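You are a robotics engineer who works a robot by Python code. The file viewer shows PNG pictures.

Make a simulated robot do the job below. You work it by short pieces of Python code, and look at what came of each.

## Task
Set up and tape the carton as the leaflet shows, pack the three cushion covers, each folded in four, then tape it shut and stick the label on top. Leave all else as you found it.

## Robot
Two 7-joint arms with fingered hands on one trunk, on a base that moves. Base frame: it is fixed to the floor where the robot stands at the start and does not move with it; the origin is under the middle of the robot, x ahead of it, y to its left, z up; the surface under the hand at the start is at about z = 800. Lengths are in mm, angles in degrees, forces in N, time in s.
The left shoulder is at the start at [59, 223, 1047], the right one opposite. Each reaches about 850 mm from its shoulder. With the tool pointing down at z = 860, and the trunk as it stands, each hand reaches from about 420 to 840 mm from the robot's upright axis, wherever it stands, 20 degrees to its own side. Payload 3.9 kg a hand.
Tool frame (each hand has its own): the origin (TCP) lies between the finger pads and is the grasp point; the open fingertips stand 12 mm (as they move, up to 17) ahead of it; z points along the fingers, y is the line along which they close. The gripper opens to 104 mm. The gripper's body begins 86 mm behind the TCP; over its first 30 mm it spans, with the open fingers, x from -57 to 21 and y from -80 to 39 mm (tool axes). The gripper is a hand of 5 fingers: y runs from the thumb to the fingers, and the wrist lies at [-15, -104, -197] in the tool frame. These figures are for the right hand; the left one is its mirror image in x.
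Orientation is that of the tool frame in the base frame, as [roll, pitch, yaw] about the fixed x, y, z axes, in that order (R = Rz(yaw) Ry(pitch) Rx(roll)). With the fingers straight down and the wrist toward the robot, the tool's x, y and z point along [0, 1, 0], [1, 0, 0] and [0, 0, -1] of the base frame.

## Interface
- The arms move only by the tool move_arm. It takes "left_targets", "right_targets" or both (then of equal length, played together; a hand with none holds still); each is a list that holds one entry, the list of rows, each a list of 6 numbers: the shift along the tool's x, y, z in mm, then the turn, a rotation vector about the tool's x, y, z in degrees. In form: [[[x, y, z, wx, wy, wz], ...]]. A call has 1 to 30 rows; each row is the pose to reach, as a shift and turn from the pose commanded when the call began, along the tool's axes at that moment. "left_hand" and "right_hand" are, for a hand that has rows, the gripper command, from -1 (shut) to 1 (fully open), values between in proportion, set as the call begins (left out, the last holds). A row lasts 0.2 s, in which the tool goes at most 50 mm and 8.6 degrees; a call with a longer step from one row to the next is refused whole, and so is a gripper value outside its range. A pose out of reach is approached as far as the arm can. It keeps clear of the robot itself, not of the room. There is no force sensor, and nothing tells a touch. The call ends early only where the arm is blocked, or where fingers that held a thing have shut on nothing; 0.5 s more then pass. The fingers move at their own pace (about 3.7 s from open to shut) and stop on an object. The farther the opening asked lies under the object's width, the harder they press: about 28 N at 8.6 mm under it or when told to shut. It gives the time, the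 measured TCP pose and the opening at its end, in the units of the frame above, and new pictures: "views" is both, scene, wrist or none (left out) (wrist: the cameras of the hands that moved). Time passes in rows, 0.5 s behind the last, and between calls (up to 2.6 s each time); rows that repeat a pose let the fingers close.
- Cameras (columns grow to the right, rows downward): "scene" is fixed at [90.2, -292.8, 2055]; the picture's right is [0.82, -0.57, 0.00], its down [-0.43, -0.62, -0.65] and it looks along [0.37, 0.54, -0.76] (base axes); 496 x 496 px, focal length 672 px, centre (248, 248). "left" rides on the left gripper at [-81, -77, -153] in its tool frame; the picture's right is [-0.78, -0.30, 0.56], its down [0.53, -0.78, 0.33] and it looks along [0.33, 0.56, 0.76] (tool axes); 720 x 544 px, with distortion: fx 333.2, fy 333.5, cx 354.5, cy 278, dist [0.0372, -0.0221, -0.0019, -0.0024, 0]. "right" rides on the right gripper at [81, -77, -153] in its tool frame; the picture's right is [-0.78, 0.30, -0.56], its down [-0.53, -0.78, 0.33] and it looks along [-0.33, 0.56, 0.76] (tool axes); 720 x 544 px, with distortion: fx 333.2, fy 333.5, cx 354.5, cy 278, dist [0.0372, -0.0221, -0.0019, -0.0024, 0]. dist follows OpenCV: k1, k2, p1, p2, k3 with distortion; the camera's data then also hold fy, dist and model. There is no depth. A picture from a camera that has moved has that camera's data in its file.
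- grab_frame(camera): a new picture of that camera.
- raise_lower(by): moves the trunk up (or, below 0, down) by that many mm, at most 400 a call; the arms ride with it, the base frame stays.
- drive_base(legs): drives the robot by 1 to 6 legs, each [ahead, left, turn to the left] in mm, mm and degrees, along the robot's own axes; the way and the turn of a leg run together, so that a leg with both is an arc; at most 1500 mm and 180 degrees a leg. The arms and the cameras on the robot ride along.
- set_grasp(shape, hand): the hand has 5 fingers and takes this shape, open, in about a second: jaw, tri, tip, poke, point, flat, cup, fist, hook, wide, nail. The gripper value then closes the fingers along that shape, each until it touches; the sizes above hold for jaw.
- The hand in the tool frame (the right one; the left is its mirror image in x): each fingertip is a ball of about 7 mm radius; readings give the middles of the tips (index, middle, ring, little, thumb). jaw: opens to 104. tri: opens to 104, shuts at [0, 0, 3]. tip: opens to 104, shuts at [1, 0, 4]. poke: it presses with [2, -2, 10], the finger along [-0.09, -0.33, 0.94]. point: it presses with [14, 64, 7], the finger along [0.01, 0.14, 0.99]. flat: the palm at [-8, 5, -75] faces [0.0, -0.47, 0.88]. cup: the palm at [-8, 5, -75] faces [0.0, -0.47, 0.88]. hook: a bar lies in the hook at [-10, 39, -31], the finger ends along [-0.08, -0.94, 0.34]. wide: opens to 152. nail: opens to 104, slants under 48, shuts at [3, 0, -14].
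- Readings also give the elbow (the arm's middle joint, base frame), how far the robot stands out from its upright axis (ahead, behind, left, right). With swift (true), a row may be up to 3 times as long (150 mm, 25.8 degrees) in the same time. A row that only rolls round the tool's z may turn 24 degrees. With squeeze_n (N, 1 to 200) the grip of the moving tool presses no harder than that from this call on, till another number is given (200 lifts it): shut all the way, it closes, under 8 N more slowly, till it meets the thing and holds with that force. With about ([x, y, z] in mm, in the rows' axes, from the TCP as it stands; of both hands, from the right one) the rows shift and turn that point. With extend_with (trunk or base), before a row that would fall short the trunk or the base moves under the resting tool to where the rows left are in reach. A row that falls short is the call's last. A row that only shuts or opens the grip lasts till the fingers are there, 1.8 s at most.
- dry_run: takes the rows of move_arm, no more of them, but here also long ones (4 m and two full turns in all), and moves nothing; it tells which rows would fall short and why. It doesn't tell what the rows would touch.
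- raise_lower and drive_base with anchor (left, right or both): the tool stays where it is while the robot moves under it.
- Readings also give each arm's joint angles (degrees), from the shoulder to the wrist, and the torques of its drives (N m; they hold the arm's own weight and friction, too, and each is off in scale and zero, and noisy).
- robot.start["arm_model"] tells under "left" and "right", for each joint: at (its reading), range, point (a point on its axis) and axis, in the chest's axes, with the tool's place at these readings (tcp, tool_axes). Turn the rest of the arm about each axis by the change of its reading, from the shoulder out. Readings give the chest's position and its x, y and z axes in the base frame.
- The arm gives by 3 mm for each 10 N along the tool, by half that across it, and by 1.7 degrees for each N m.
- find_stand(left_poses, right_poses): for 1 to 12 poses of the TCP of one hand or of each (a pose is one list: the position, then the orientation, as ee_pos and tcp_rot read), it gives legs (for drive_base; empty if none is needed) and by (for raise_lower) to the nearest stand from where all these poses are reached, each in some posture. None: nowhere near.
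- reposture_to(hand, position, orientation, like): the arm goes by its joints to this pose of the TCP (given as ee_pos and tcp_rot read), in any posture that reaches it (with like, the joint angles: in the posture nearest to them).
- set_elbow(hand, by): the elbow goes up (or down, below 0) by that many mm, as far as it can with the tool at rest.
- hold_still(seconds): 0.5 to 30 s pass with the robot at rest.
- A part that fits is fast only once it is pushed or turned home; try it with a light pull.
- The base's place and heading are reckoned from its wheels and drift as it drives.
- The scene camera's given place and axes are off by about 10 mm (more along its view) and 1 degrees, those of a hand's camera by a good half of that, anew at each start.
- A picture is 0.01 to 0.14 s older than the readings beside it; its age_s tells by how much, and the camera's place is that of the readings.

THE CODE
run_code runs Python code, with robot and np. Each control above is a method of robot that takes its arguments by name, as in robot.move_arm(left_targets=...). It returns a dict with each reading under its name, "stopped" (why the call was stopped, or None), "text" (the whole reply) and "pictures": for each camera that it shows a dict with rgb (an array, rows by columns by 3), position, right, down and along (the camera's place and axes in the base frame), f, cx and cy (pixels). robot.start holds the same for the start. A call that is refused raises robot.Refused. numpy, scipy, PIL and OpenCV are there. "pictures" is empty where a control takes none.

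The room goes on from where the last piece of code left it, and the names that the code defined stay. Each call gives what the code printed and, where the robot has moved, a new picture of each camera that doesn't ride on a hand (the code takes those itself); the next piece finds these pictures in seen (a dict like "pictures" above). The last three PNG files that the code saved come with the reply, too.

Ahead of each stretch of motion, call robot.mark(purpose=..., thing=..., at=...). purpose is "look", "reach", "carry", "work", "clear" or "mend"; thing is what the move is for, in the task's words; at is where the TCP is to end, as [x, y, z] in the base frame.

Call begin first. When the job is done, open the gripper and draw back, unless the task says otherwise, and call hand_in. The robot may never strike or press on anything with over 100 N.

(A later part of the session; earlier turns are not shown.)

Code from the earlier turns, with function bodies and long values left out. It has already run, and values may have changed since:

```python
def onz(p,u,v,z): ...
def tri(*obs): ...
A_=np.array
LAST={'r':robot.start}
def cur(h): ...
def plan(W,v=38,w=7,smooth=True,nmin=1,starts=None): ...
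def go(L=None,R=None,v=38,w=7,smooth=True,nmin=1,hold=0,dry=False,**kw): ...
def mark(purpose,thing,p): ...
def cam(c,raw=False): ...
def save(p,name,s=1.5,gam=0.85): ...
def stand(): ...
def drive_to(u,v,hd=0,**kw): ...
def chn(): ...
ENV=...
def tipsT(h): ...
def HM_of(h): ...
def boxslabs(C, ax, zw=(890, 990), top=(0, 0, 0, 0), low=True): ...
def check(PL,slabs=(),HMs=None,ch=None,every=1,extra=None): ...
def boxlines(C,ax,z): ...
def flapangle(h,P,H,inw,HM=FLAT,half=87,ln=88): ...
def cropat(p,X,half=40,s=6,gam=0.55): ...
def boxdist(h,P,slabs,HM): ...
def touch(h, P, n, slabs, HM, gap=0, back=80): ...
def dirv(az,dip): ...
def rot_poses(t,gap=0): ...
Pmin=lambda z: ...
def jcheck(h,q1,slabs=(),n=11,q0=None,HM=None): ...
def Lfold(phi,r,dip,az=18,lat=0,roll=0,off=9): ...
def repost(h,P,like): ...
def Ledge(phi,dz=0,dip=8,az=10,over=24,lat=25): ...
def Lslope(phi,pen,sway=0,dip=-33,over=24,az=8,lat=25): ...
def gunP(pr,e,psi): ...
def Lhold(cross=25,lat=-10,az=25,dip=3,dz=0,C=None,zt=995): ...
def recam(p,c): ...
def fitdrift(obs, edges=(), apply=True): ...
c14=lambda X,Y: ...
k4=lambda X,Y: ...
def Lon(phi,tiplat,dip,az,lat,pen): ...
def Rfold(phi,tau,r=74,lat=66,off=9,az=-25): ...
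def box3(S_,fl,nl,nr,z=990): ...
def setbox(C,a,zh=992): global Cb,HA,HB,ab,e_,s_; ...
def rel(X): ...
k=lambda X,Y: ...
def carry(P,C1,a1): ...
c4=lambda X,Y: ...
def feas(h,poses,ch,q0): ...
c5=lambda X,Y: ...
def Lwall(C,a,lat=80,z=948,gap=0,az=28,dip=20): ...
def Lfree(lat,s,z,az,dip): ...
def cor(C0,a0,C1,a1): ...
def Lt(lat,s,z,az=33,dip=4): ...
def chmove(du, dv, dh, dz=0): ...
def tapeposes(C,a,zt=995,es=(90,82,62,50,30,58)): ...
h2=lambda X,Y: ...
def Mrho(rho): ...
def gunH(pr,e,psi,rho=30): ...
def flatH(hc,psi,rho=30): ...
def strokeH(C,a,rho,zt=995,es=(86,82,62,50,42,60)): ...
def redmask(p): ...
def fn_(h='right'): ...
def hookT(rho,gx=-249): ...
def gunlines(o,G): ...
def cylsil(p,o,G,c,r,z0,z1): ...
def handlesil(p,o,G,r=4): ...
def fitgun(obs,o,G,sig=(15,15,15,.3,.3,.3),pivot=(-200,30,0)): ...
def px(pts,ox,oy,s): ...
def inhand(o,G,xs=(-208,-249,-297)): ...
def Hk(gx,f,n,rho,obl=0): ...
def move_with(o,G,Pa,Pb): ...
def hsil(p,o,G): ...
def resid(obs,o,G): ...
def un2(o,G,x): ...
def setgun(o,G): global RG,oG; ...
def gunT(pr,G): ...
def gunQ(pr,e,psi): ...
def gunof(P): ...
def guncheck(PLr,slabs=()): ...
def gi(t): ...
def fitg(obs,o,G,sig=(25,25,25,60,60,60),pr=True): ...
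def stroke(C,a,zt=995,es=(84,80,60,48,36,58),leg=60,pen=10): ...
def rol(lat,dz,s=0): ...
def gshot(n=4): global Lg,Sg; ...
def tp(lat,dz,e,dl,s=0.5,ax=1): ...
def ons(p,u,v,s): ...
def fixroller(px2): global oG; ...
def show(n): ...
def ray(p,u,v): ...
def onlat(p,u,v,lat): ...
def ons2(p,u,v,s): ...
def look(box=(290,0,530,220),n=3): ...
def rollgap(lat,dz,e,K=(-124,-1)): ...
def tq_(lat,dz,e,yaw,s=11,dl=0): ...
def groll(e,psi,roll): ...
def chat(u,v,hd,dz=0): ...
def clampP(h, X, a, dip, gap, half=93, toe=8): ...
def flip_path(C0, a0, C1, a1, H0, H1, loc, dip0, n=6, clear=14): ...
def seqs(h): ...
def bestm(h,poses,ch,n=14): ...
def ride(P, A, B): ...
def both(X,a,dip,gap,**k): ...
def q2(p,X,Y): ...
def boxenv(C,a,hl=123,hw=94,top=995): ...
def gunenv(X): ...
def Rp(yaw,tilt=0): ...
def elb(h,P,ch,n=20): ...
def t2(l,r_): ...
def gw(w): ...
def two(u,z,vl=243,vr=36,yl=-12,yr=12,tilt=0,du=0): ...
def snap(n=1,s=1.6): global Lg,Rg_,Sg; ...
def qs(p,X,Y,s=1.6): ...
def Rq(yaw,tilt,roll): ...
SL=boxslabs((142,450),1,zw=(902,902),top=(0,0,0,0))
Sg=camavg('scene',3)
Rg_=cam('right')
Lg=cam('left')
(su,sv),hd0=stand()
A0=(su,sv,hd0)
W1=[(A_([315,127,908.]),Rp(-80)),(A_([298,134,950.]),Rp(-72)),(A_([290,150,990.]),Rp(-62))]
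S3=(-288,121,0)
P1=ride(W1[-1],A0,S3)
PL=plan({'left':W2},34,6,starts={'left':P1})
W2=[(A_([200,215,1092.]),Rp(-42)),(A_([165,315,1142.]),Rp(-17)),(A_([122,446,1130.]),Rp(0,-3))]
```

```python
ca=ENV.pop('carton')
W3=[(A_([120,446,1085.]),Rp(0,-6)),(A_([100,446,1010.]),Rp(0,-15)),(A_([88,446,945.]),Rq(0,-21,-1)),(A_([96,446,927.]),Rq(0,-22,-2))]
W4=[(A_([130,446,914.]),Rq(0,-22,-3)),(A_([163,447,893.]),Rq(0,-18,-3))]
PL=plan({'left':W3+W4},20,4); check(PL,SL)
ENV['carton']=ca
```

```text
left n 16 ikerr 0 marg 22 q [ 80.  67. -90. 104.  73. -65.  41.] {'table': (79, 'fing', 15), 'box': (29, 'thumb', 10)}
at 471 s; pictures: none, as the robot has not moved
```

```python
go(L=W3,v=22,w=4)
Lg=cam('left'); save(Lg,'l0.png',1.6,0.7)
go(L=W4,v=14,w=4)
Lg=cam('left'); save(Lg,'l.png',1.6,0.7)
```

```text
L p [ 96.2 445.8 925.9] dp [ 0.2 -0.2 -1.1] dr [ 0.1 -0.1 -0.3] w 0.0 q [ 87.  74. -92. 117.  76. -73.  45.] tq [ 9.4  1.2  7.   0.4 -0.3  0.3 -0. ]
L p [163.2 446.1 892.3] dp [ 0.2 -0.9 -0.7] dr [-0.1 -0.1  0.2] w 0.0 q [ 84.  67. -94. 104.  74. -64.  43.] tq [11.2  1.6  7.5  0.6 -0.3  0.4 -0.1]
at 476 s; pictures: scene, l0.png, l.png
```

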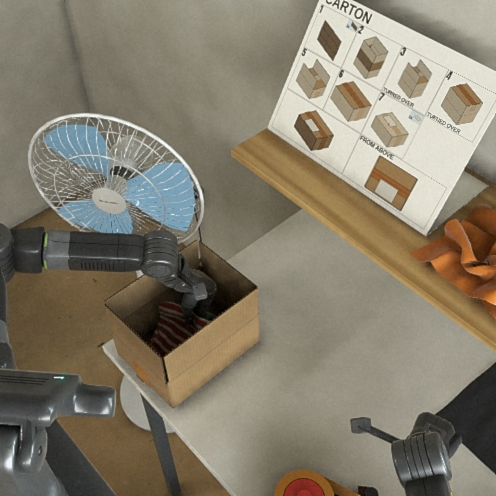

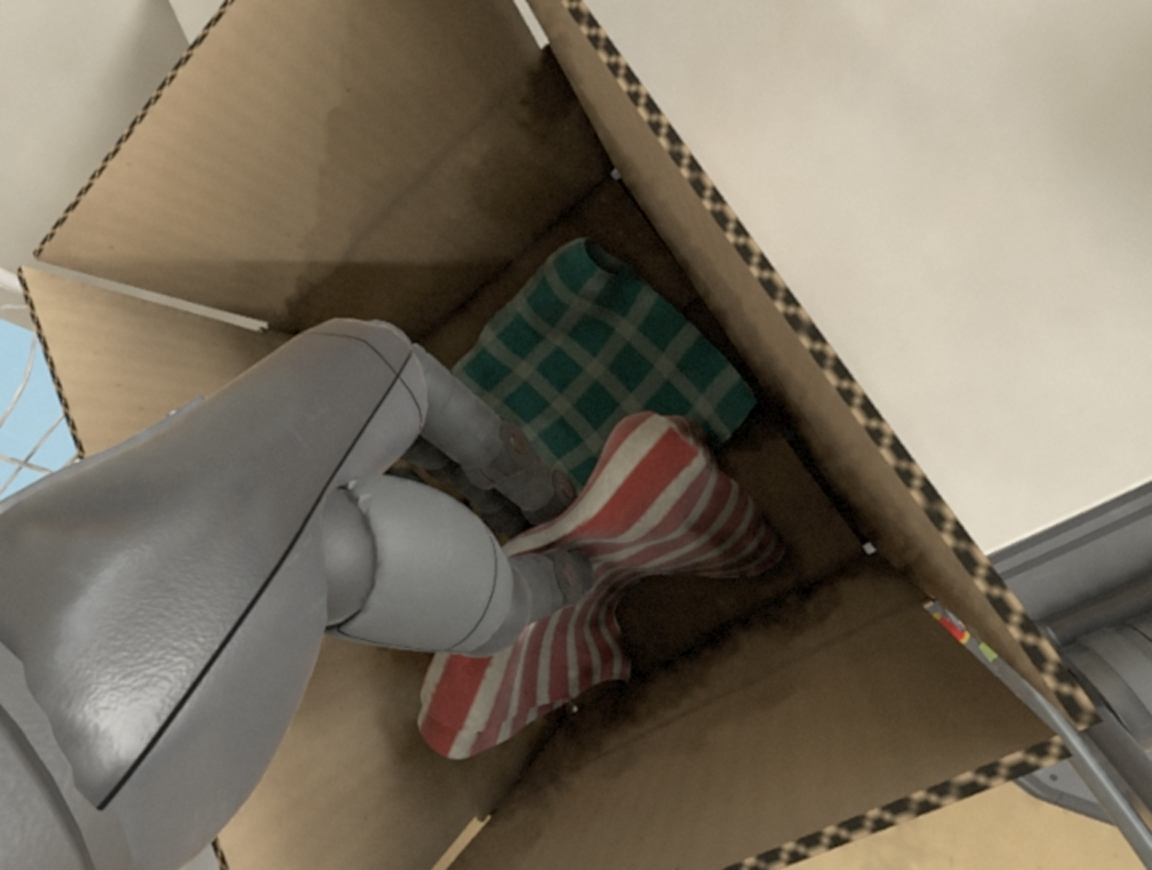

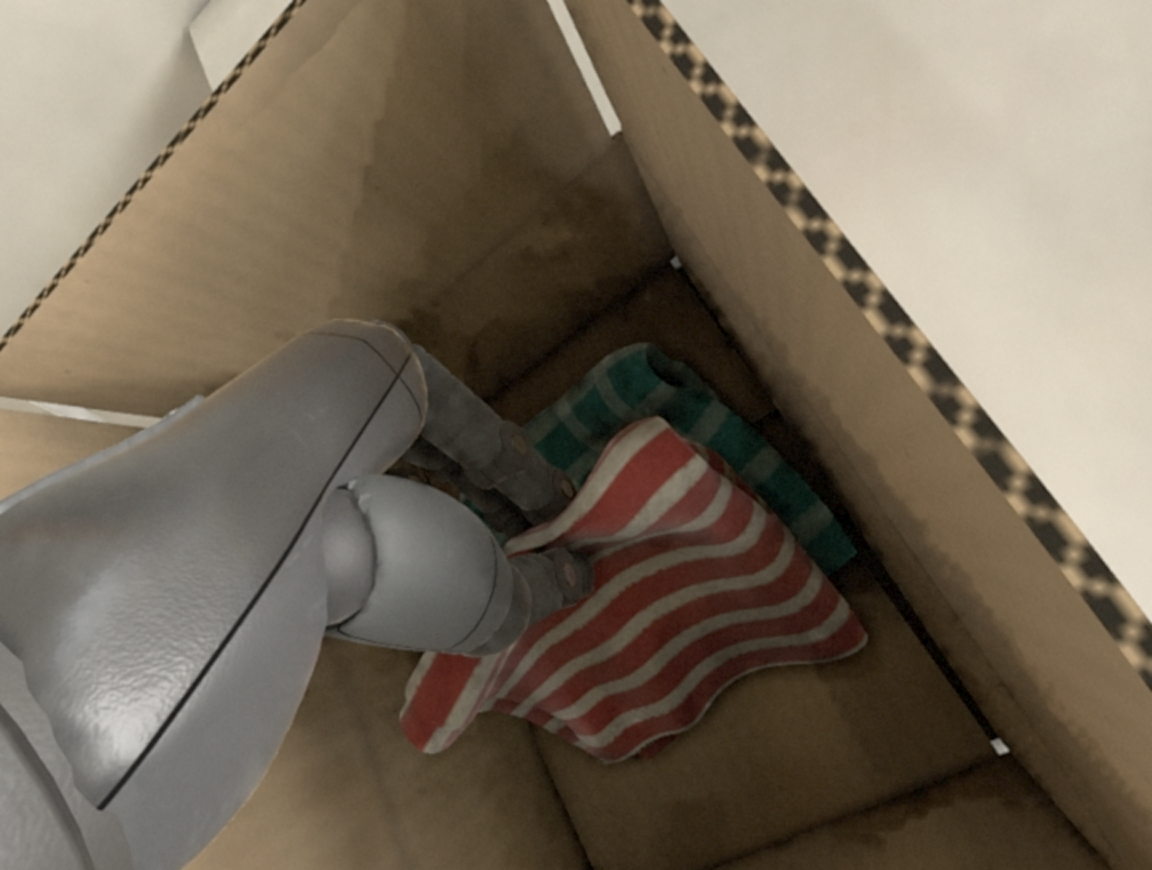

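```python
go(L=[(A_([180,447,876.]),Rq(0,-13,-4)),(A_([187,449,857.]),Rq(0,-8,-4))],v=14,w=4)
mark('clear','red cushion cover',[178,447,945])
go(L=(A_([187,449,858.]),Rq(0,-8,-4)),lh=gw(34),hold=5)
Lg=cam('left'); save(Lg,'l0.png',1.6,0.7)
go(L=[(A_([190,449,885.]),Rq(0,-7,-4)),(A_([178,447,945.]),Rq(0,-4,-2))],v=18,w=4)
Lg=cam('left'); save(Lg,'l.png',1.6,0.7)
```

```text
L p [186.8 448.4 856.7] dp [-0.2 -0.6 -0.3] dr [-0.   0.1  0.1] w 0.0 q [ 78.  67. -95. 104.  61. -51.  49.] tq [10.9  2.4  7.4  1.2 -0.3  0.6 -0.1]
L p [187.1 448.1 857.5] dp [ 0.1 -0.9 -0.5] dr [-0.   0.1  0.1] w 35.9 q [ 78.  67. -95. 104.  61. -51.  49.] tq [11.3  2.2  7.1  0.8 -0.3  0.5 -0. ]
L p [177.5 446.8 945.2] dp [-0.5 -0.2  0.2] dr [ 0.1 -0.1 -0.1] w 35.9 q [ 87.  72. -91. 114.  63. -60.  49.] tq [10.2  0.5  7.7  0.1 -0.4  0.4 -0. ]
at 480 s; pictures: scene, l0.png, l.png
```

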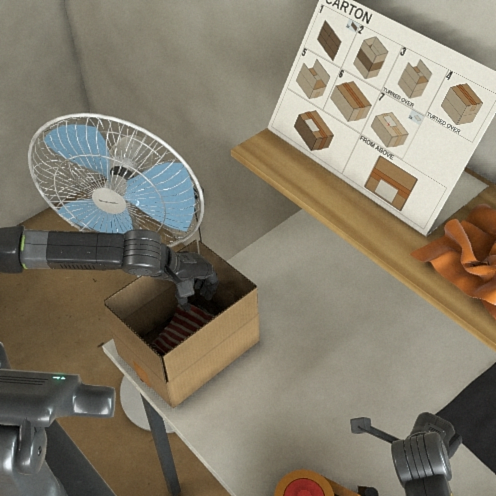

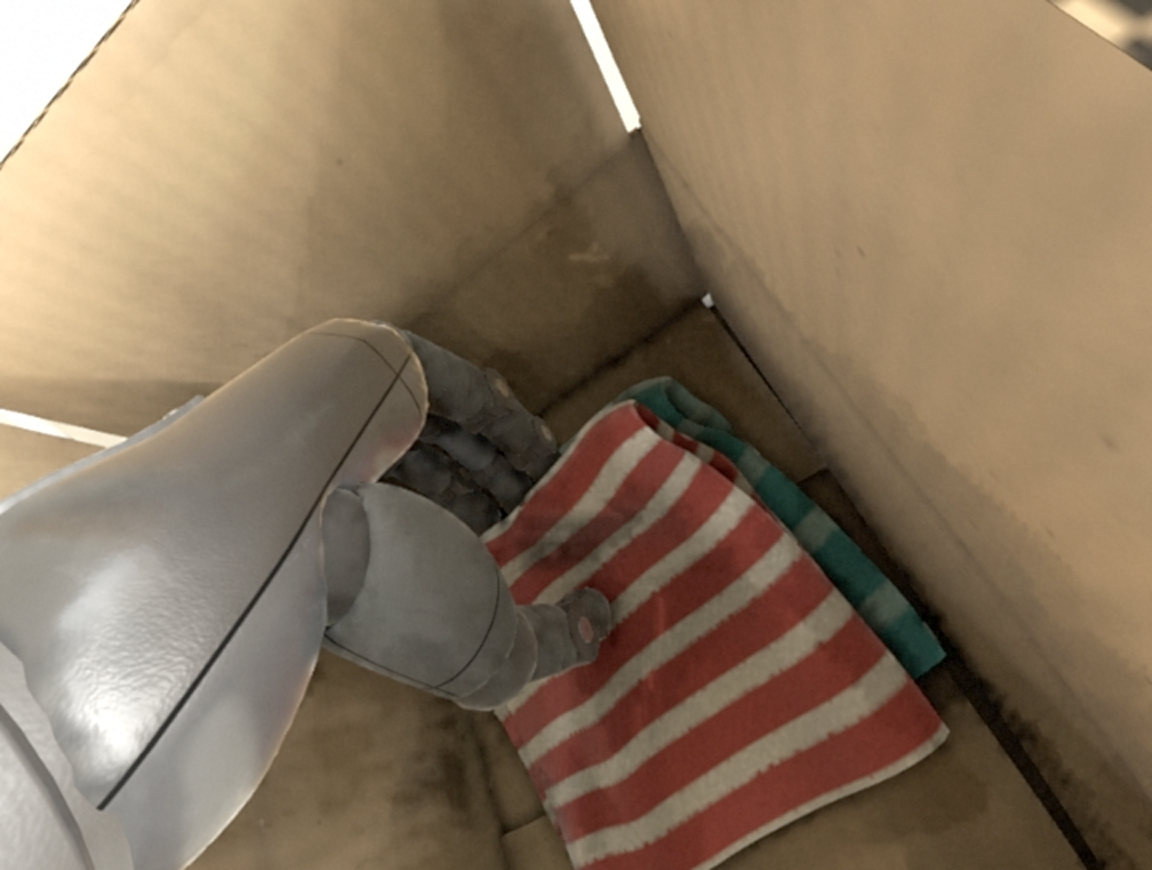

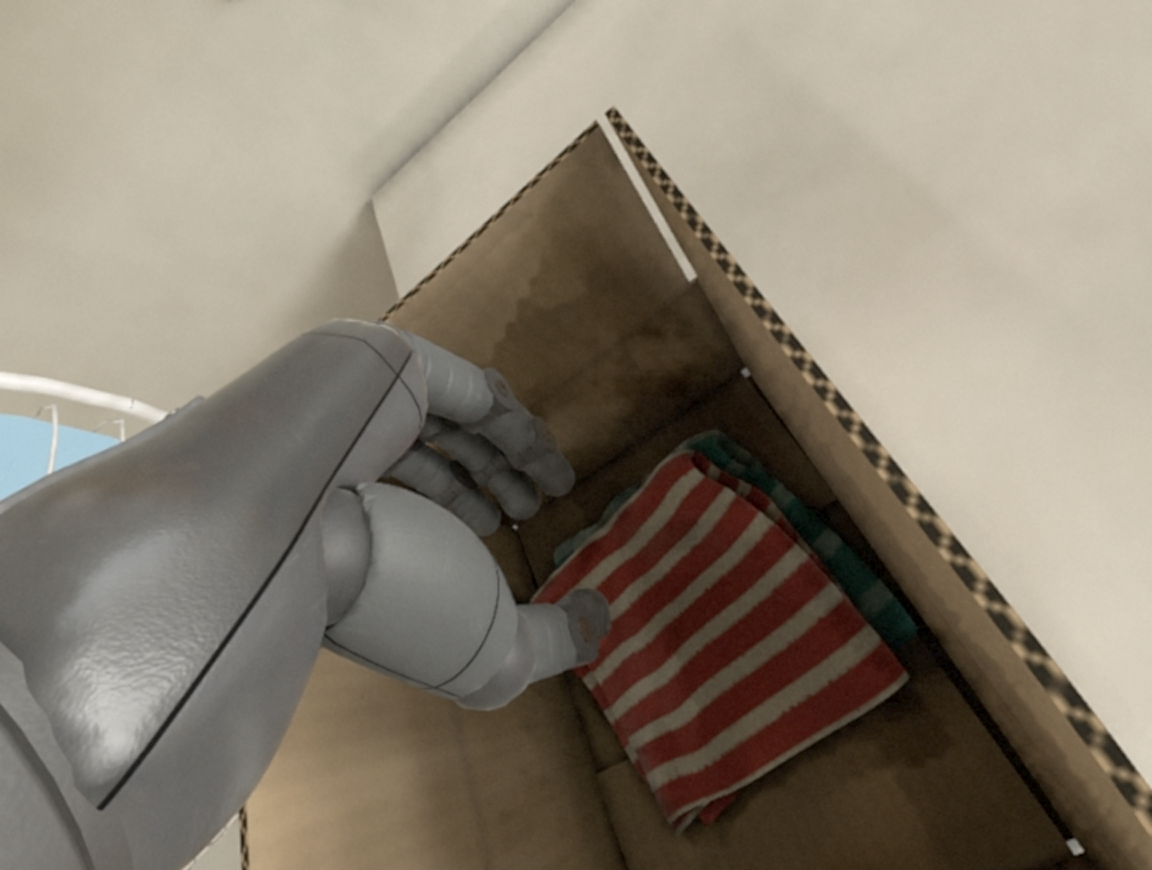

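```python
ch0=chn(); (su,sv),hd0=stand(); A0=(su,sv,hd0)
S4=(-252,40,-10)
ca=ENV.pop('carton')
WL=[(A_([172,445,1005.]),Rq(0,-2,0)),(A_([172,415,1045.]),Rp(-2)),(A_([205,320,1045.]),Rp(-6)),(A_([270,265,985.]),Rp(-8))]
WR=[(A_([245,-68,945.]),Rp(15)),(A_([235,-60,965.]),Rp(14)),(A_([225,-52,985.]),Rp(13)),(A_([215,-45,1000.]),Rp(12))]
PL=plan({'left':WL,'right':WR},40,7); check(PL,SL)
ENV['carton']=ca
PlS=ride(WL[-1],A0,S4); PrS=ride(WR[-1],A0,S4); print(PlS[0],PrS[0])
Pg=(A_([426,-37,810.5]),Rp(-14))
WL2=[(A_([385,20,890.]),Rp(-17)),(A_([421,-34,832.]),Rp(-14)),Pg]
PL=plan({'left':WL2,'right':[PrS]*3},35,7,starts={'right':PrS,'left':PlS}); check(PL,ch=chat(*S4))
```

```text
left n 10 ikerr 0 marg 24 q [ 90.  40. -88.  99.  59. -68.  56.] {'shelf': (93, 'palm', 9), 'box': (22, 'fing', 0)}
right n 10 ikerr 0 marg 31 q [ 80.  49. -73. 113.  57. -77.  52.] {'disp': (43, 'thumb', 0), 'gun': (77, 'thumb', 0)}
hands 143 9
[319.08  79.05 985.  ] [ 207.48 -215.35 1000.  ]
left n 8 ikerr 0 marg 27 q [ 74.   4. -90.  38.  54. -46.  46.] {'table': (0, 'fing', 7), 'shelf': (53, 'wrist', 5), 'carton': (84, 'elbow', 4)}
right n 8 ikerr 0 marg 31 q [ 81.  49. -74. 113.  57. -76.  52.] {'disp': (108, 'thumb', 0)}
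hands 109 6
at 480 s; pictures: none, as the robot has not moved
```

```python
mark('reach','grey cushion cover',Pg[0])
go(L=WL,R=WR,v=40,w=7,lh=gw(58))
drive_to(*S4)
go(L=WL2[:2],v=35); snap()
print(tipsT('left').round())
```

```text
L p [269.8 264.2 985.1] dp [-0.2 -0.8  0.1] dr [ 0.  0. -0.] w 56.5 q [ 90.  40. -89.  99.  59. -68.  57.] tq [15.4  0.7  7.5  0.2 -0.6  0.4 -0. ]
R p [ 214.9  -44.8 1000.1] dp [-0.1  0.2  0.1] dr [-0.2 -0.2  0.3] w 56.5 q [ 78.  49. -72. 113.  56. -77.  51.] tq [11.9  0.9  7.8  0.7 -0.4  0.8 -0. ]
stand (array([-255.4,   42.3]), np.float64(-10.4)) None
L p [420.9 -34.6 832.2] dp [-0.1 -0.6  0.2] dr [-0.2  0.1 -0. ] w 56.5 q [ 76.   7. -92.  46.  53. -49.  50.] tq [19.6 -0.1  4.8  0.9 -0.5  0.6 -0. ]
[[454. -50. 828.]
 [459. -33. 828.]
 [463. -17. 832.]
 [469.  -3. 845.]
 [384. -26. 829.]]
at 487 s; pictures: scene, l.png, r.png, s.png
```

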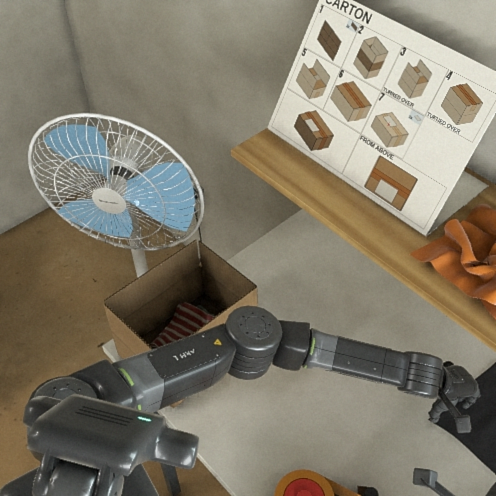

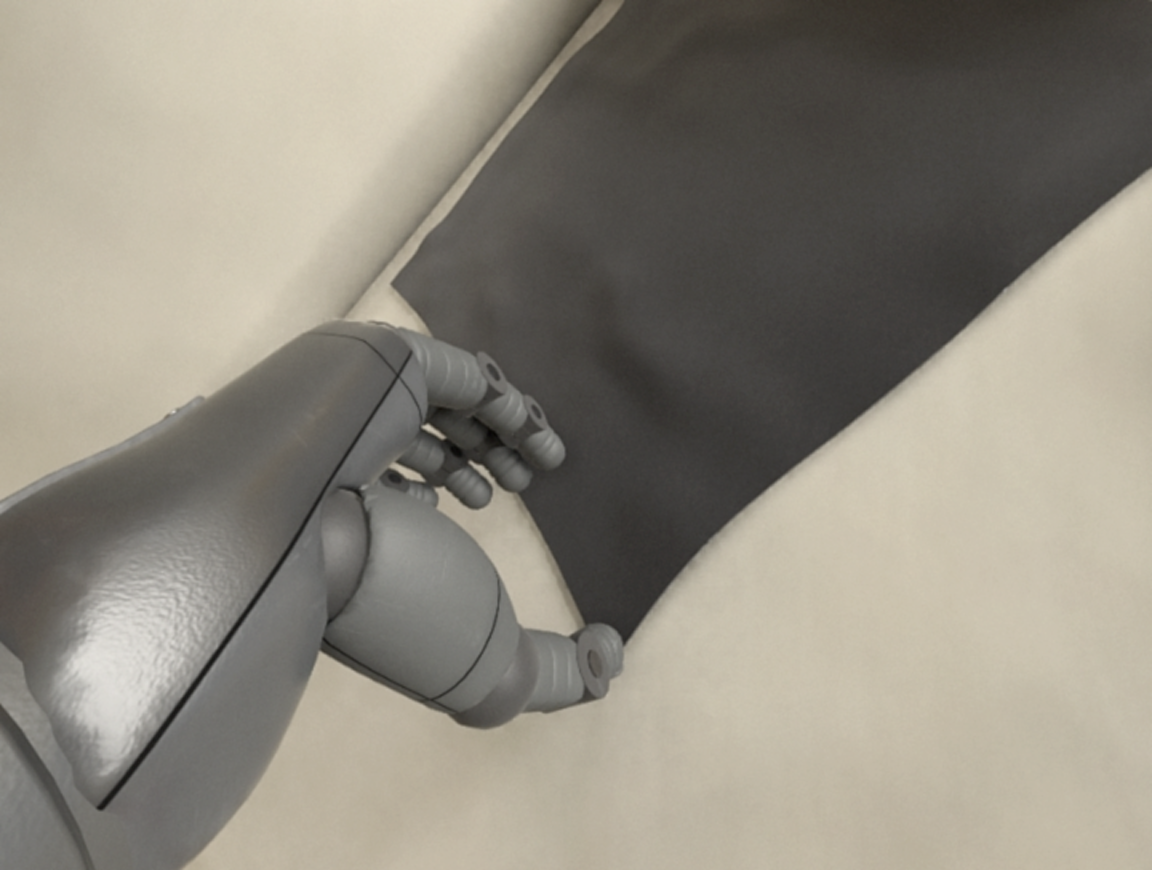

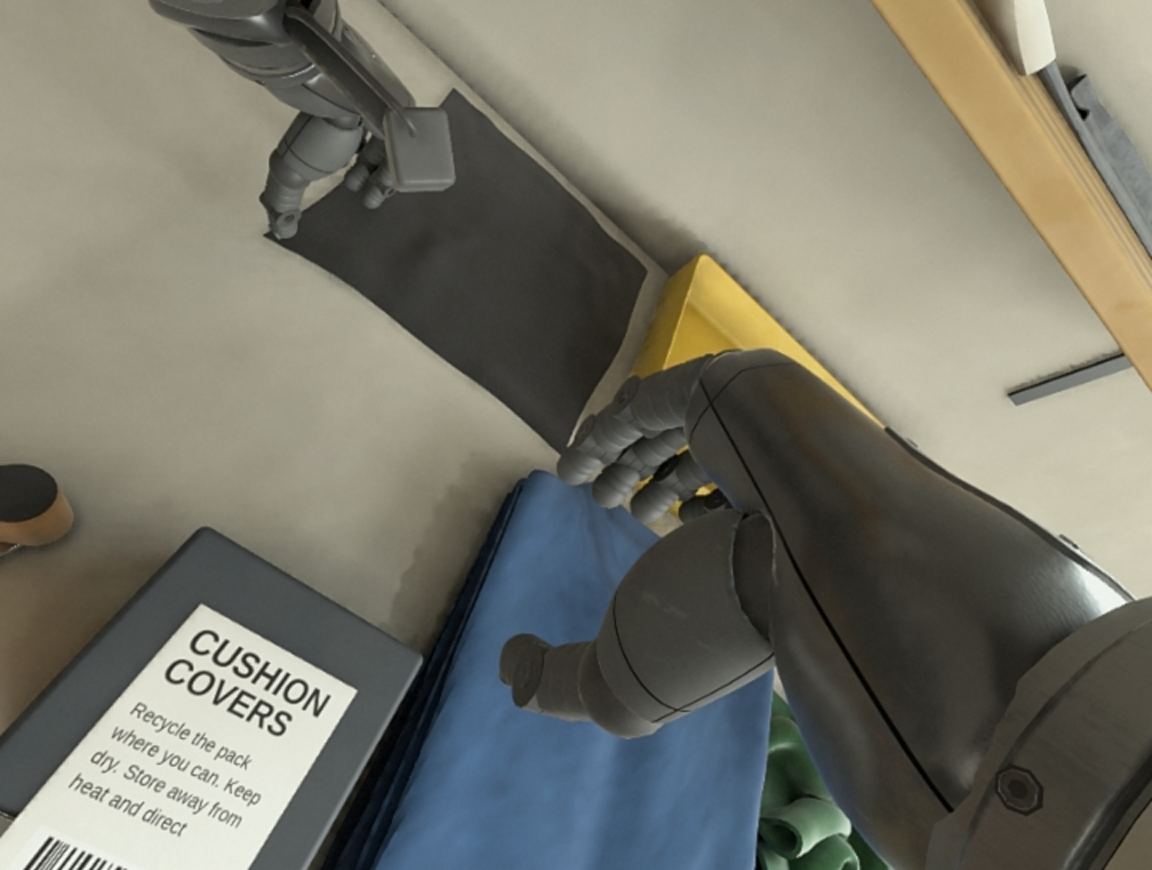

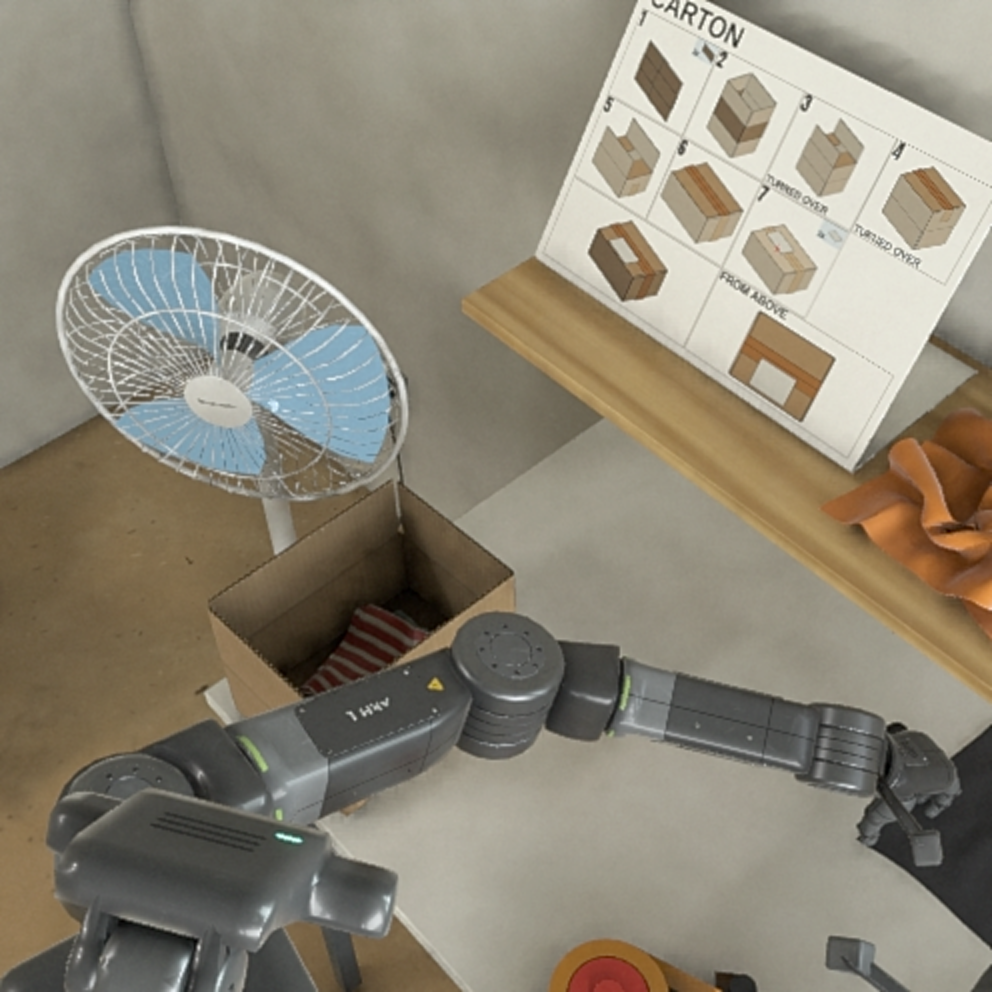

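```python
for (x,y) in [(628,641),(660,596),(720,530),(860,412),(585,622),(550,548),(520,494),(391,285)]: print((x,y),onz(*qs(Lg,x,y),802).round(1))
print(onz(*qs(Rg_,263,235),802).round(1),onz(*qs(Rg_,647,270),802).round(1),onz(*qs(Rg_,453,89),802).round(1))
```

```text
(628, 641) [389.9 -25.2 802. ]
(660, 596) [394.  -44.3 802. ]
(720, 530) [396.8 -75.3 802. ]
(860, 412) [ 394.4 -133.3  802. ]
(585, 622) [405.9 -15.  802. ]
(550, 548) [439.4 -18.7 802. ]
(520, 494) [470.2 -20.2 802. ]
(391, 285) [671.3 -22.4 802. ]
[389.4  -9.8 802. ] [ 668.4 -288.2  802. ] [672.4 -19.9 802. ]
at 487 s; pictures: none, as the robot has not moved
```

```python
Pg=(A_([430,-44,810.5]),Rp(-14))
go(L=Pg,v=12)
go(L=Pg,lh=-1,squeeze_n=12,hold=10)
mark('carry','grey cushion cover',[300,225,830])
go(L=(A_([427,-35,838]),Rp(-14)),v=12)
Rg_=cam('right'); save(Rg_,'r.png',1.6,0.7); Lg=cam('left'); save(Lg,'l.png',1.6,0.7); print(LAST['r']['left_fingertips'])
```

```text
L p [430.8 -44.6 812.3] dp [ 0.8 -0.6  1.8] dr [-0.2 -0.1 -0. ] w 56.4 q [ 74.   1. -90.  34.  55. -45.  44.] tq [16.6 -1.7  3.2  0.6 -0.2  0.5 -0.1]
L p [430.5 -45.4 813.5] dp [ 0.5 -1.4  3. ] dr [-0.3 -0.1 -0. ] w 0.0 q [ 74.   1. -90.  34.  55. -45.  44.] tq [15.8 -0.8  2.6  0.3 -0.3  0.2 -0.1]
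L p [427.7 -35.2 837.8] dp [ 0.7 -0.2 -0.2] dr [-0.2 -0.   0.1] w 0.0 q [ 76.   6. -90.  44.  54. -49.  48.] tq [19.2 -1.4  5.   0.7 -0.3  0.6 -0.1]
[[-6.7, 5.1, 3.9], [12.2, 6.2, 3.9], [27.2, -0.5, 1.3], [42.1, 2.2, -12.2], [0.1, -9.0, 2.5]]
at 494 s; pictures: scene, r.png, l.png
```

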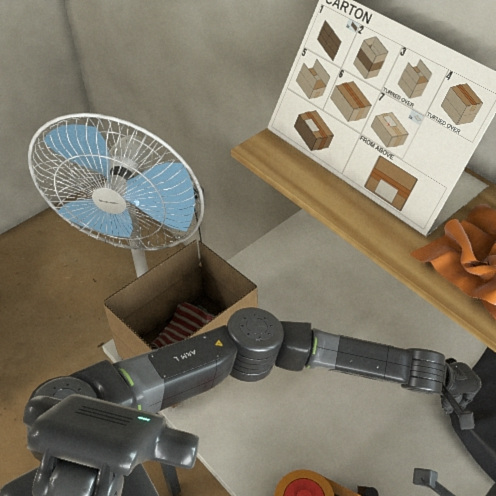

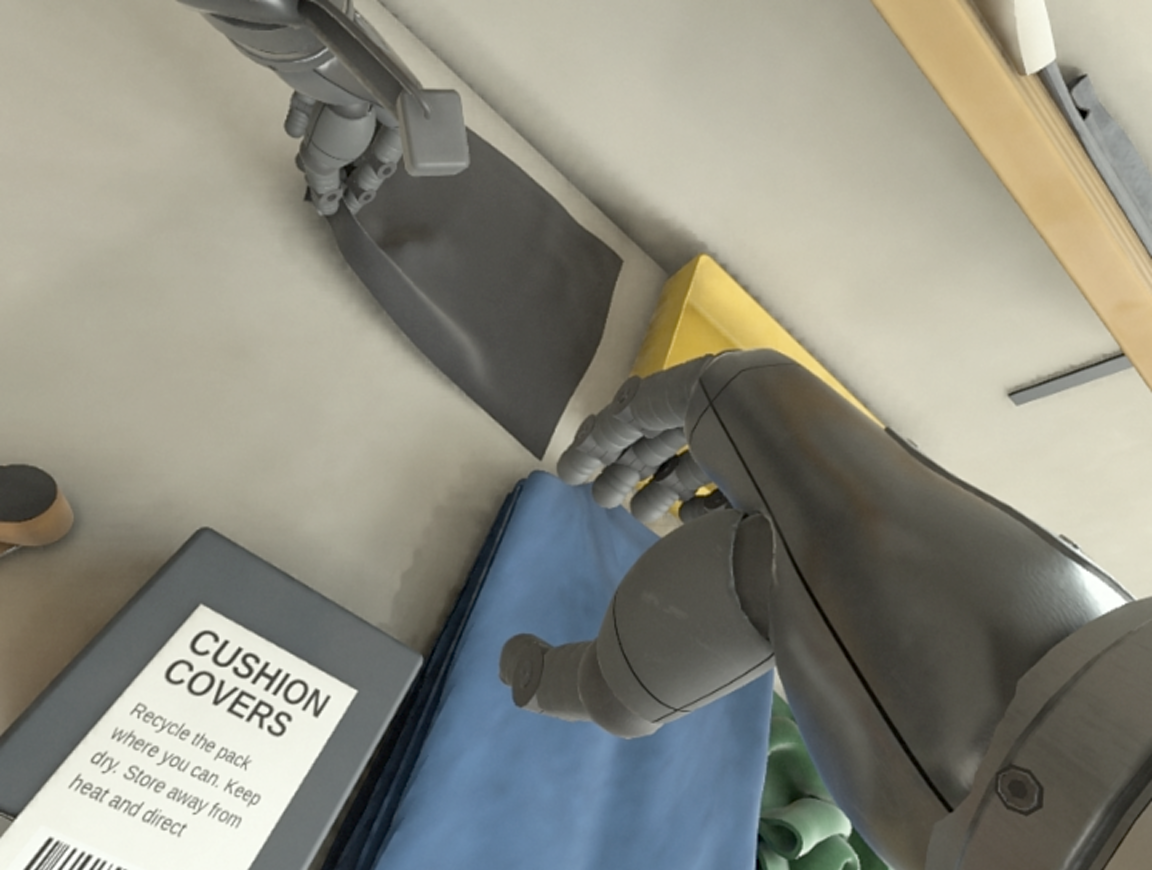

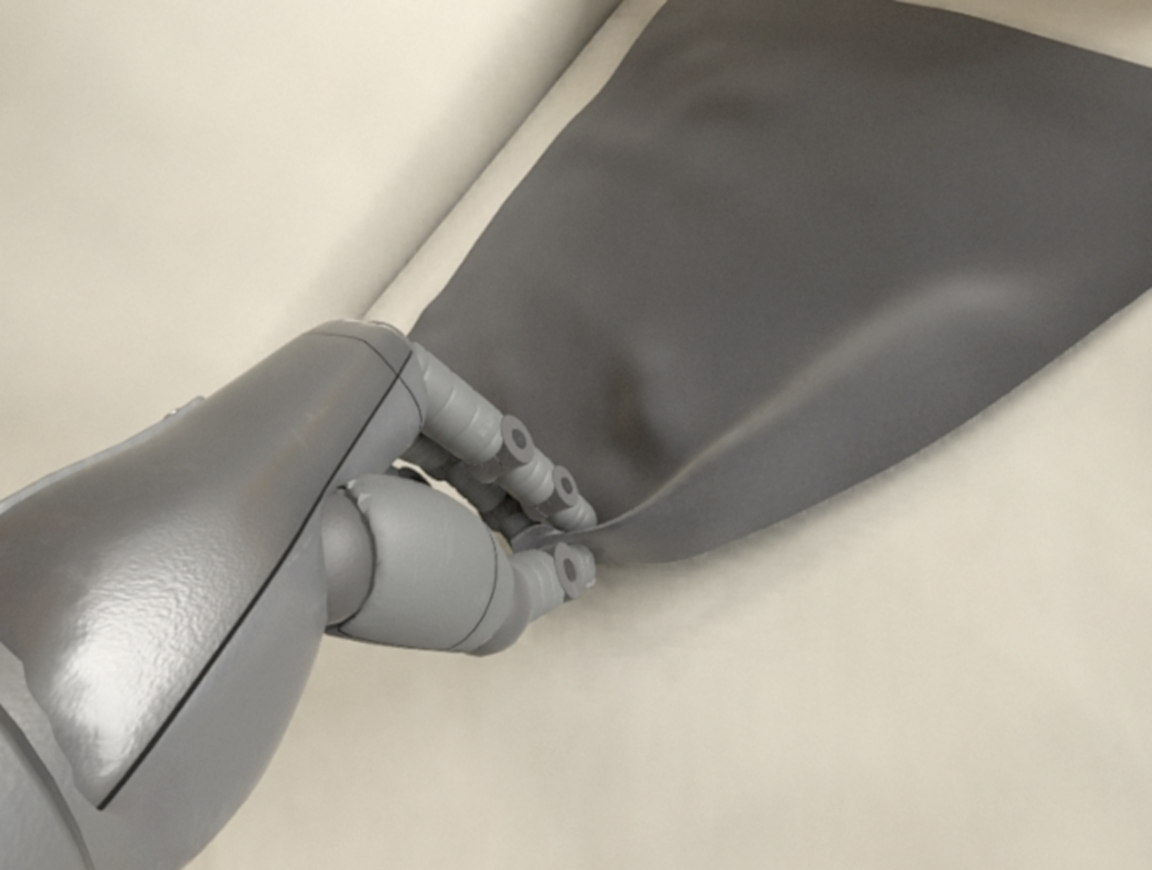

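```python
ch0=chn(); (su,sv),hd0=stand(); A0=(su,sv,hd0)
S5=(-262,121,0)
PlS=ride(cur('left'),A0,S5); PrS=ride(cur('right'),A0,S5); print(PlS[0],PrS[0])
WL=[(A_([362,205,834.]),Rp(-8)),(A_([298,226,830.]),Rp(-13))]
WR=[(A_([240,-20,955.]),Rp(12)),(A_([245,5,895.]),Rp(13))]
PL=plan({'left':WL,'right':WR},25,6,starts={'right':PrS,'left':PlS}); check(PL,ch=chat(*S5))
```

```text
[423.26 168.08 838.  ] [ 240.23  -47.72 1000.  ]
left n 7 ikerr 0 marg 32 q [ 73.  33. -91.  90.  42. -54.  59.] {'table': (18, 'fing', 6), 'shelf': (65, 'wrist', 0), 'carton': (15, 'fore', 6)}
right n 7 ikerr 0 marg 31 q [ 70.  40. -79. 108.  42. -70.  58.] {'table': (82, 'fing', 6), 'shelf': (109, 'fing', 0), 'disp': (79, 'thumb', 4), 'gun': (43, 'thumb', 6)}
hands 84 6
at 494 s; pictures: none, as the robot has not moved
```

```python
drive_to(*S5)
go(L=WL,R=WR,v=25,w=6); snap()
```

```text
stand (array([-257.9,  121.4]), np.float64(-0.1)) None
L p [297.3 226.4 830. ] dp [-0.7  0.4  0. ] dr [-0.2 -0.3  0.3] w 0.0 q [ 74.  33. -93.  91.  42. -55.  61.] tq [16.   0.3  7.1  1.3 -0.4  0.4 -0.1]
R p [244.8   5.2 895.1] dp [-0.2  0.2  0.1] dr [-0.1 -0.2  0.2] w 56.5 q [ 68.  41. -78. 108.  41. -70.  57.] tq [12.4  1.3  7.5  2.2 -0.4  0.7 -0.1]
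at 498 s; pictures: scene, l.png, r.png, s.png
```

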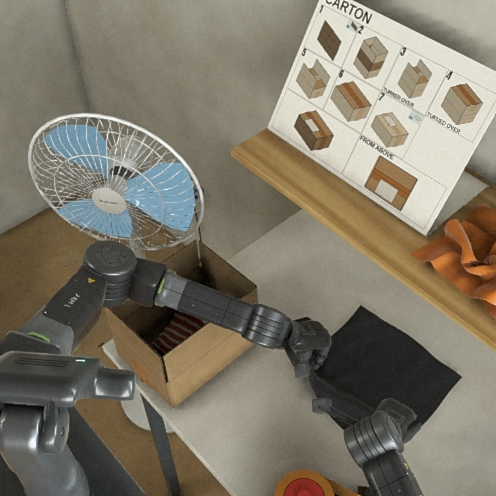

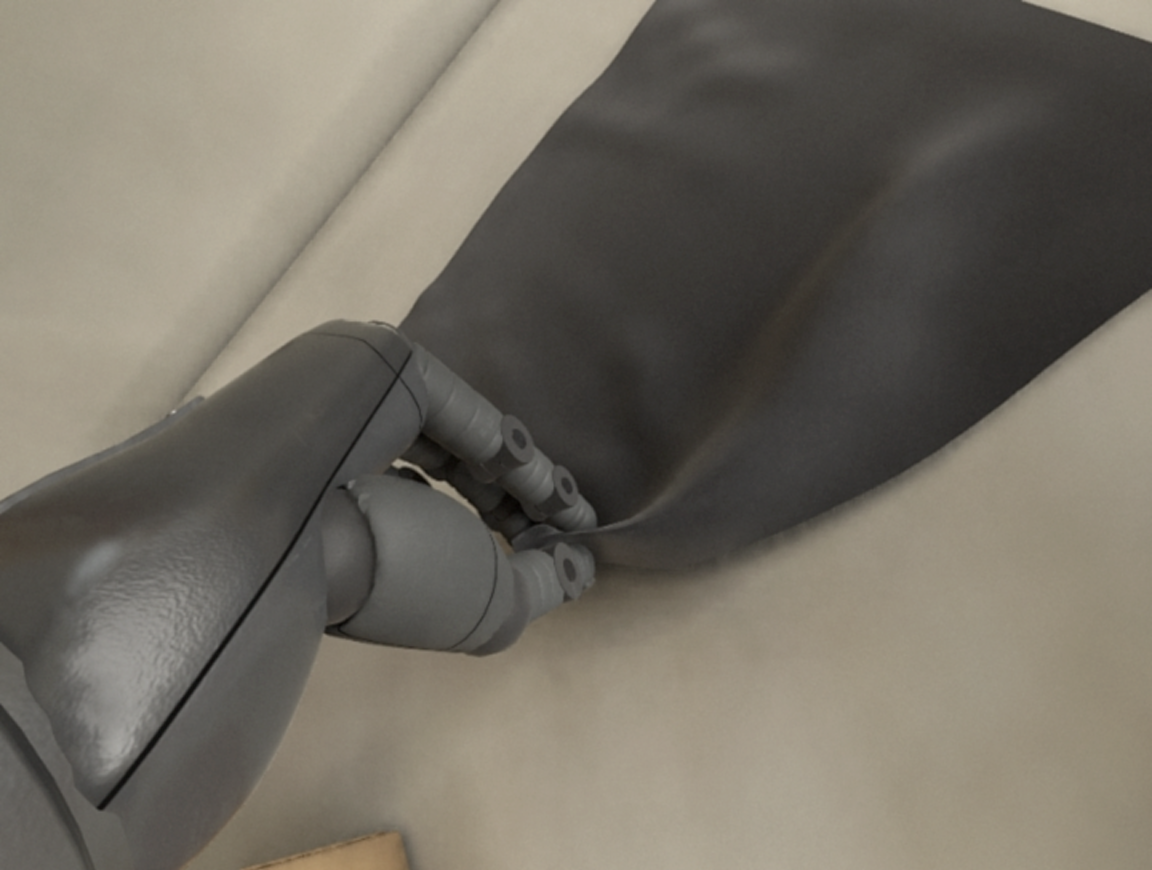

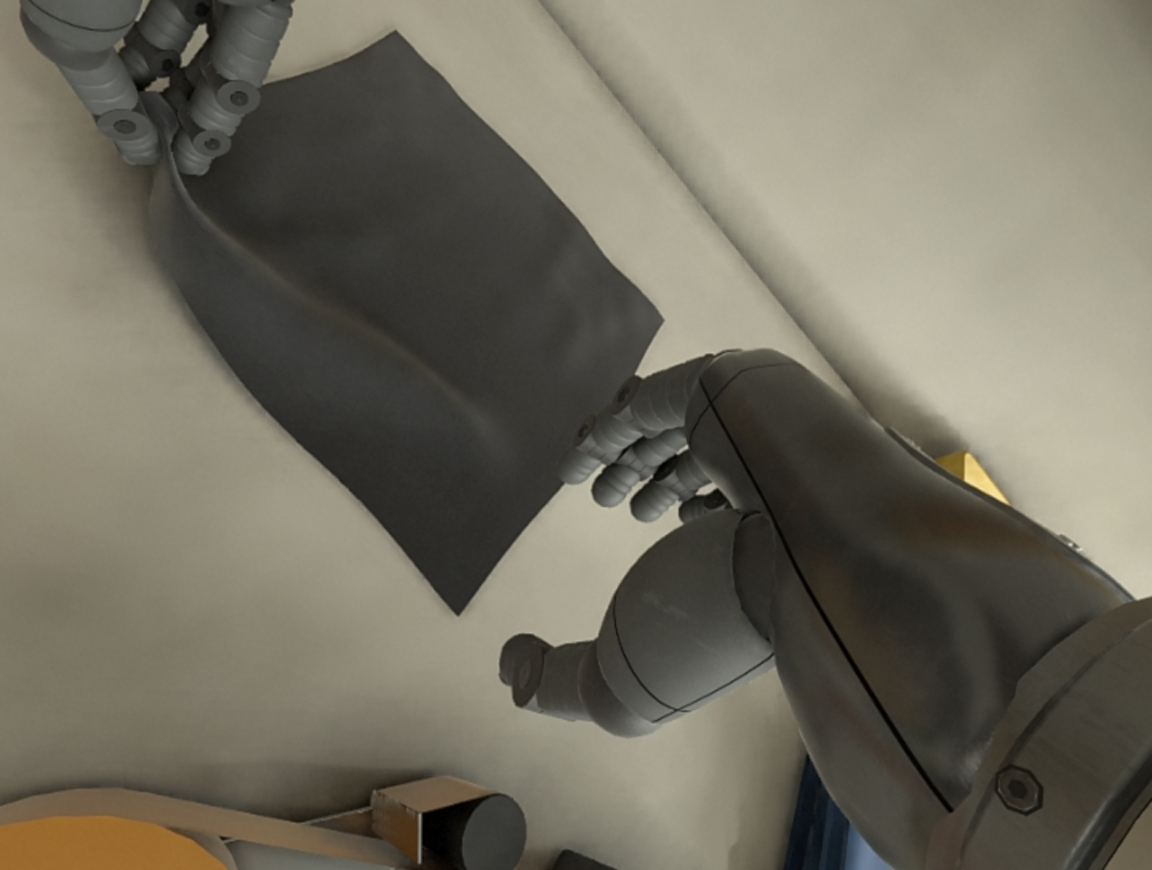

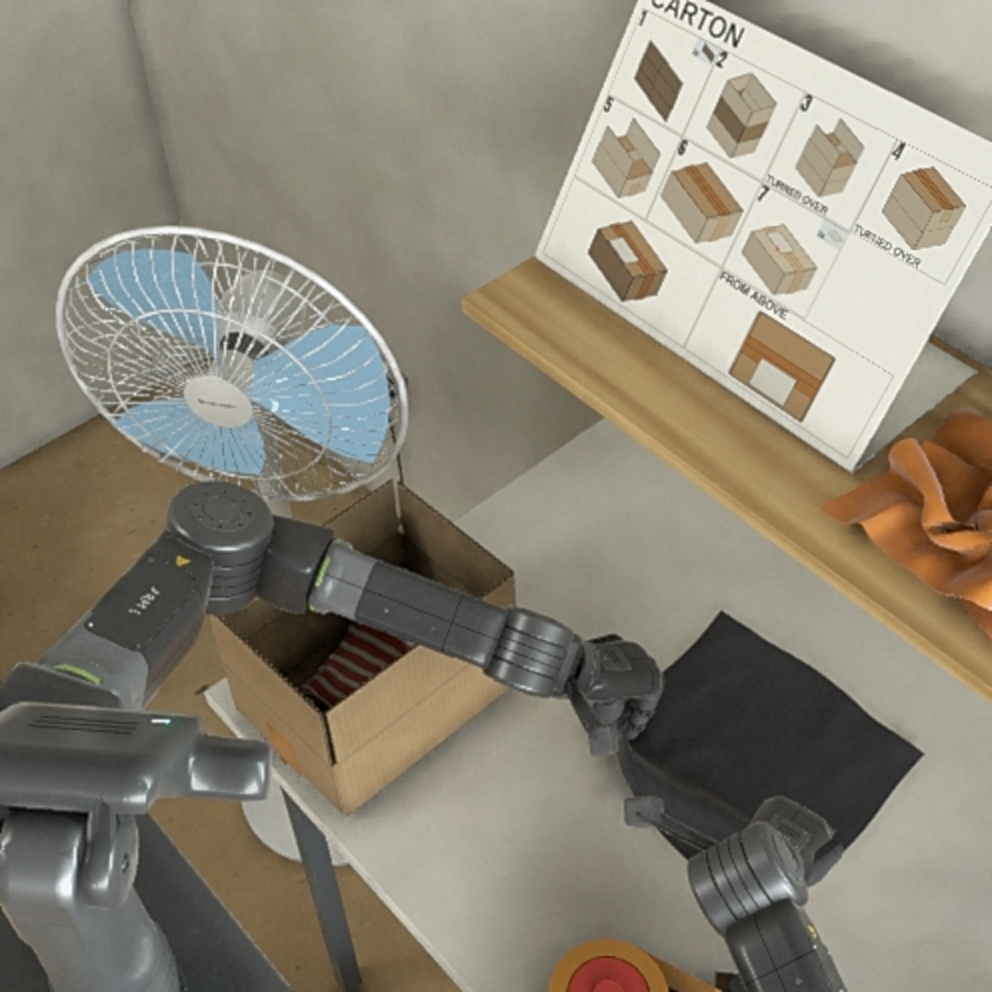

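```python
for (x,y) in [(458,616),(415,560),(360,497),(250,392),(520,533),(562,485),(664,320),(396,30)]: print((x,y),onz(*qs(Rg_,x,y),802).round(1))
```

```text
(458, 616) [236.1  -2.  802. ]
(415, 560) [242.5  30.7 802. ]
(360, 497) [247.6  68.8 802. ]
(250, 392) [250.4 133.4 802. ]
(520, 533) [290.4  -3.1 802. ]
(562, 485) [332.5  -7.  802. ]
(664, 320) [518.8   1.9 802. ]
(396, 30) [506.1 272.9 802. ]
at 498 s; pictures: none, as the robot has not moved
```

```python
Pr=(A_([279,27,810.5]),Rp(14))
WR=[(A_([275,23,842.]),Rp(14)),Pr]
PL=plan({'right':WR,'left':[cur('left')]*2},20,6); check(PL)
a=two(277,838,225,27,-14,14,du=4); b=two(250,868,225,27,-14,14); c=two(228,878,225,27,-14,14)
PL=plan({'left':[a[0],b[0],c[0]],'right':[a[1],b[1],c[1]]},16,6,starts={'right':Pr,'left':cur('left')}); check(PL)
```

```text
right n 6 ikerr 0 marg 38 q [ 62.  32. -81.  92.  35. -60.  55.] {'table': (-1, 'fing', 5), 'disp': (73, 'palm', 5), 'gun': (43, 'thumb', 0)}
left n 6 ikerr 0 marg 54 q [ 72.  33. -91.  90.  42. -55.  59.] {'table': (18, 'fing', 0), 'carton': (14, 'fore', 4)}
hands 37 4
left n 7 ikerr 0 marg 34 q [ 75.  41. -90. 110.  41. -65.  66.] {'table': (19, 'fing', 0), 'carton': (16, 'fore', 0)}
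right n 7 ikerr 0 marg 34 q [ 66.  38. -79. 110.  38. -72.  60.] {'table': (6, 'fing', 0), 'disp': (78, 'palm', 0), 'gun': (36, 'thumb', 6)}
hands 34 6
at 498 s; pictures: none, as the robot has not moved
```

```python
mark('reach','grey cushion cover',Pr[0])
go(R=WR,v=20)
go(R=Pr,rh=-1,squeeze_n=12,hold=10)
mark('work','grey cushion cover: fold in half',c[0][0])
go(L=[a[0],b[0],c[0]],R=[a[1],b[1],c[1]],v=16)
print(LAST['r']['right_fingertips']); snap()
```

```text
R p [279.   27.7 812.3] dp [-0.   0.7  1.8] dr [-0.  -0.2 -0. ] w 56.4 q [ 62.  33. -81.  93.  35. -60.  55.] tq [11.2  0.5  5.9  1.6 -0.   0.5 -0.1]
R p [279.6  28.3 813.4] dp [0.6 1.3 2.9] dr [ 0.  -0.1  0.1] w 0.0 q [ 63.  32. -81.  92.  36. -60.  55.] tq [11.1  1.5  5.1  1.4 -0.1  0.2 -0.1]
L p [227.9 225.8 877.7] dp [-0.1  0.8 -0.3] dr [-0.2 -0.   0.1] w 0.0 q [ 77.  40. -92. 110.  41. -65.  67.] tq [14.2  1.3  7.1  1.5 -0.6  0.2 -0.1]
R p [227.7  27.8 877.5] dp [-0.3  0.8 -0.5] dr [-0.1 -0.1 -0. ] w 0.0 q [ 66.  38. -79. 110.  38. -71.  60.] tq [12.6  1.2  7.8  1.3 -0.3  0.5 -0.1]
[[8.5, -0.2, 2.7], [-11.7, 1.9, 5.3], [-28.0, -0.7, -0.3], [-41.1, 2.2, -12.4], [0.6, -12.9, 4.2]]
at 506 s; pictures: scene, l.png, r.png, s.png
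```

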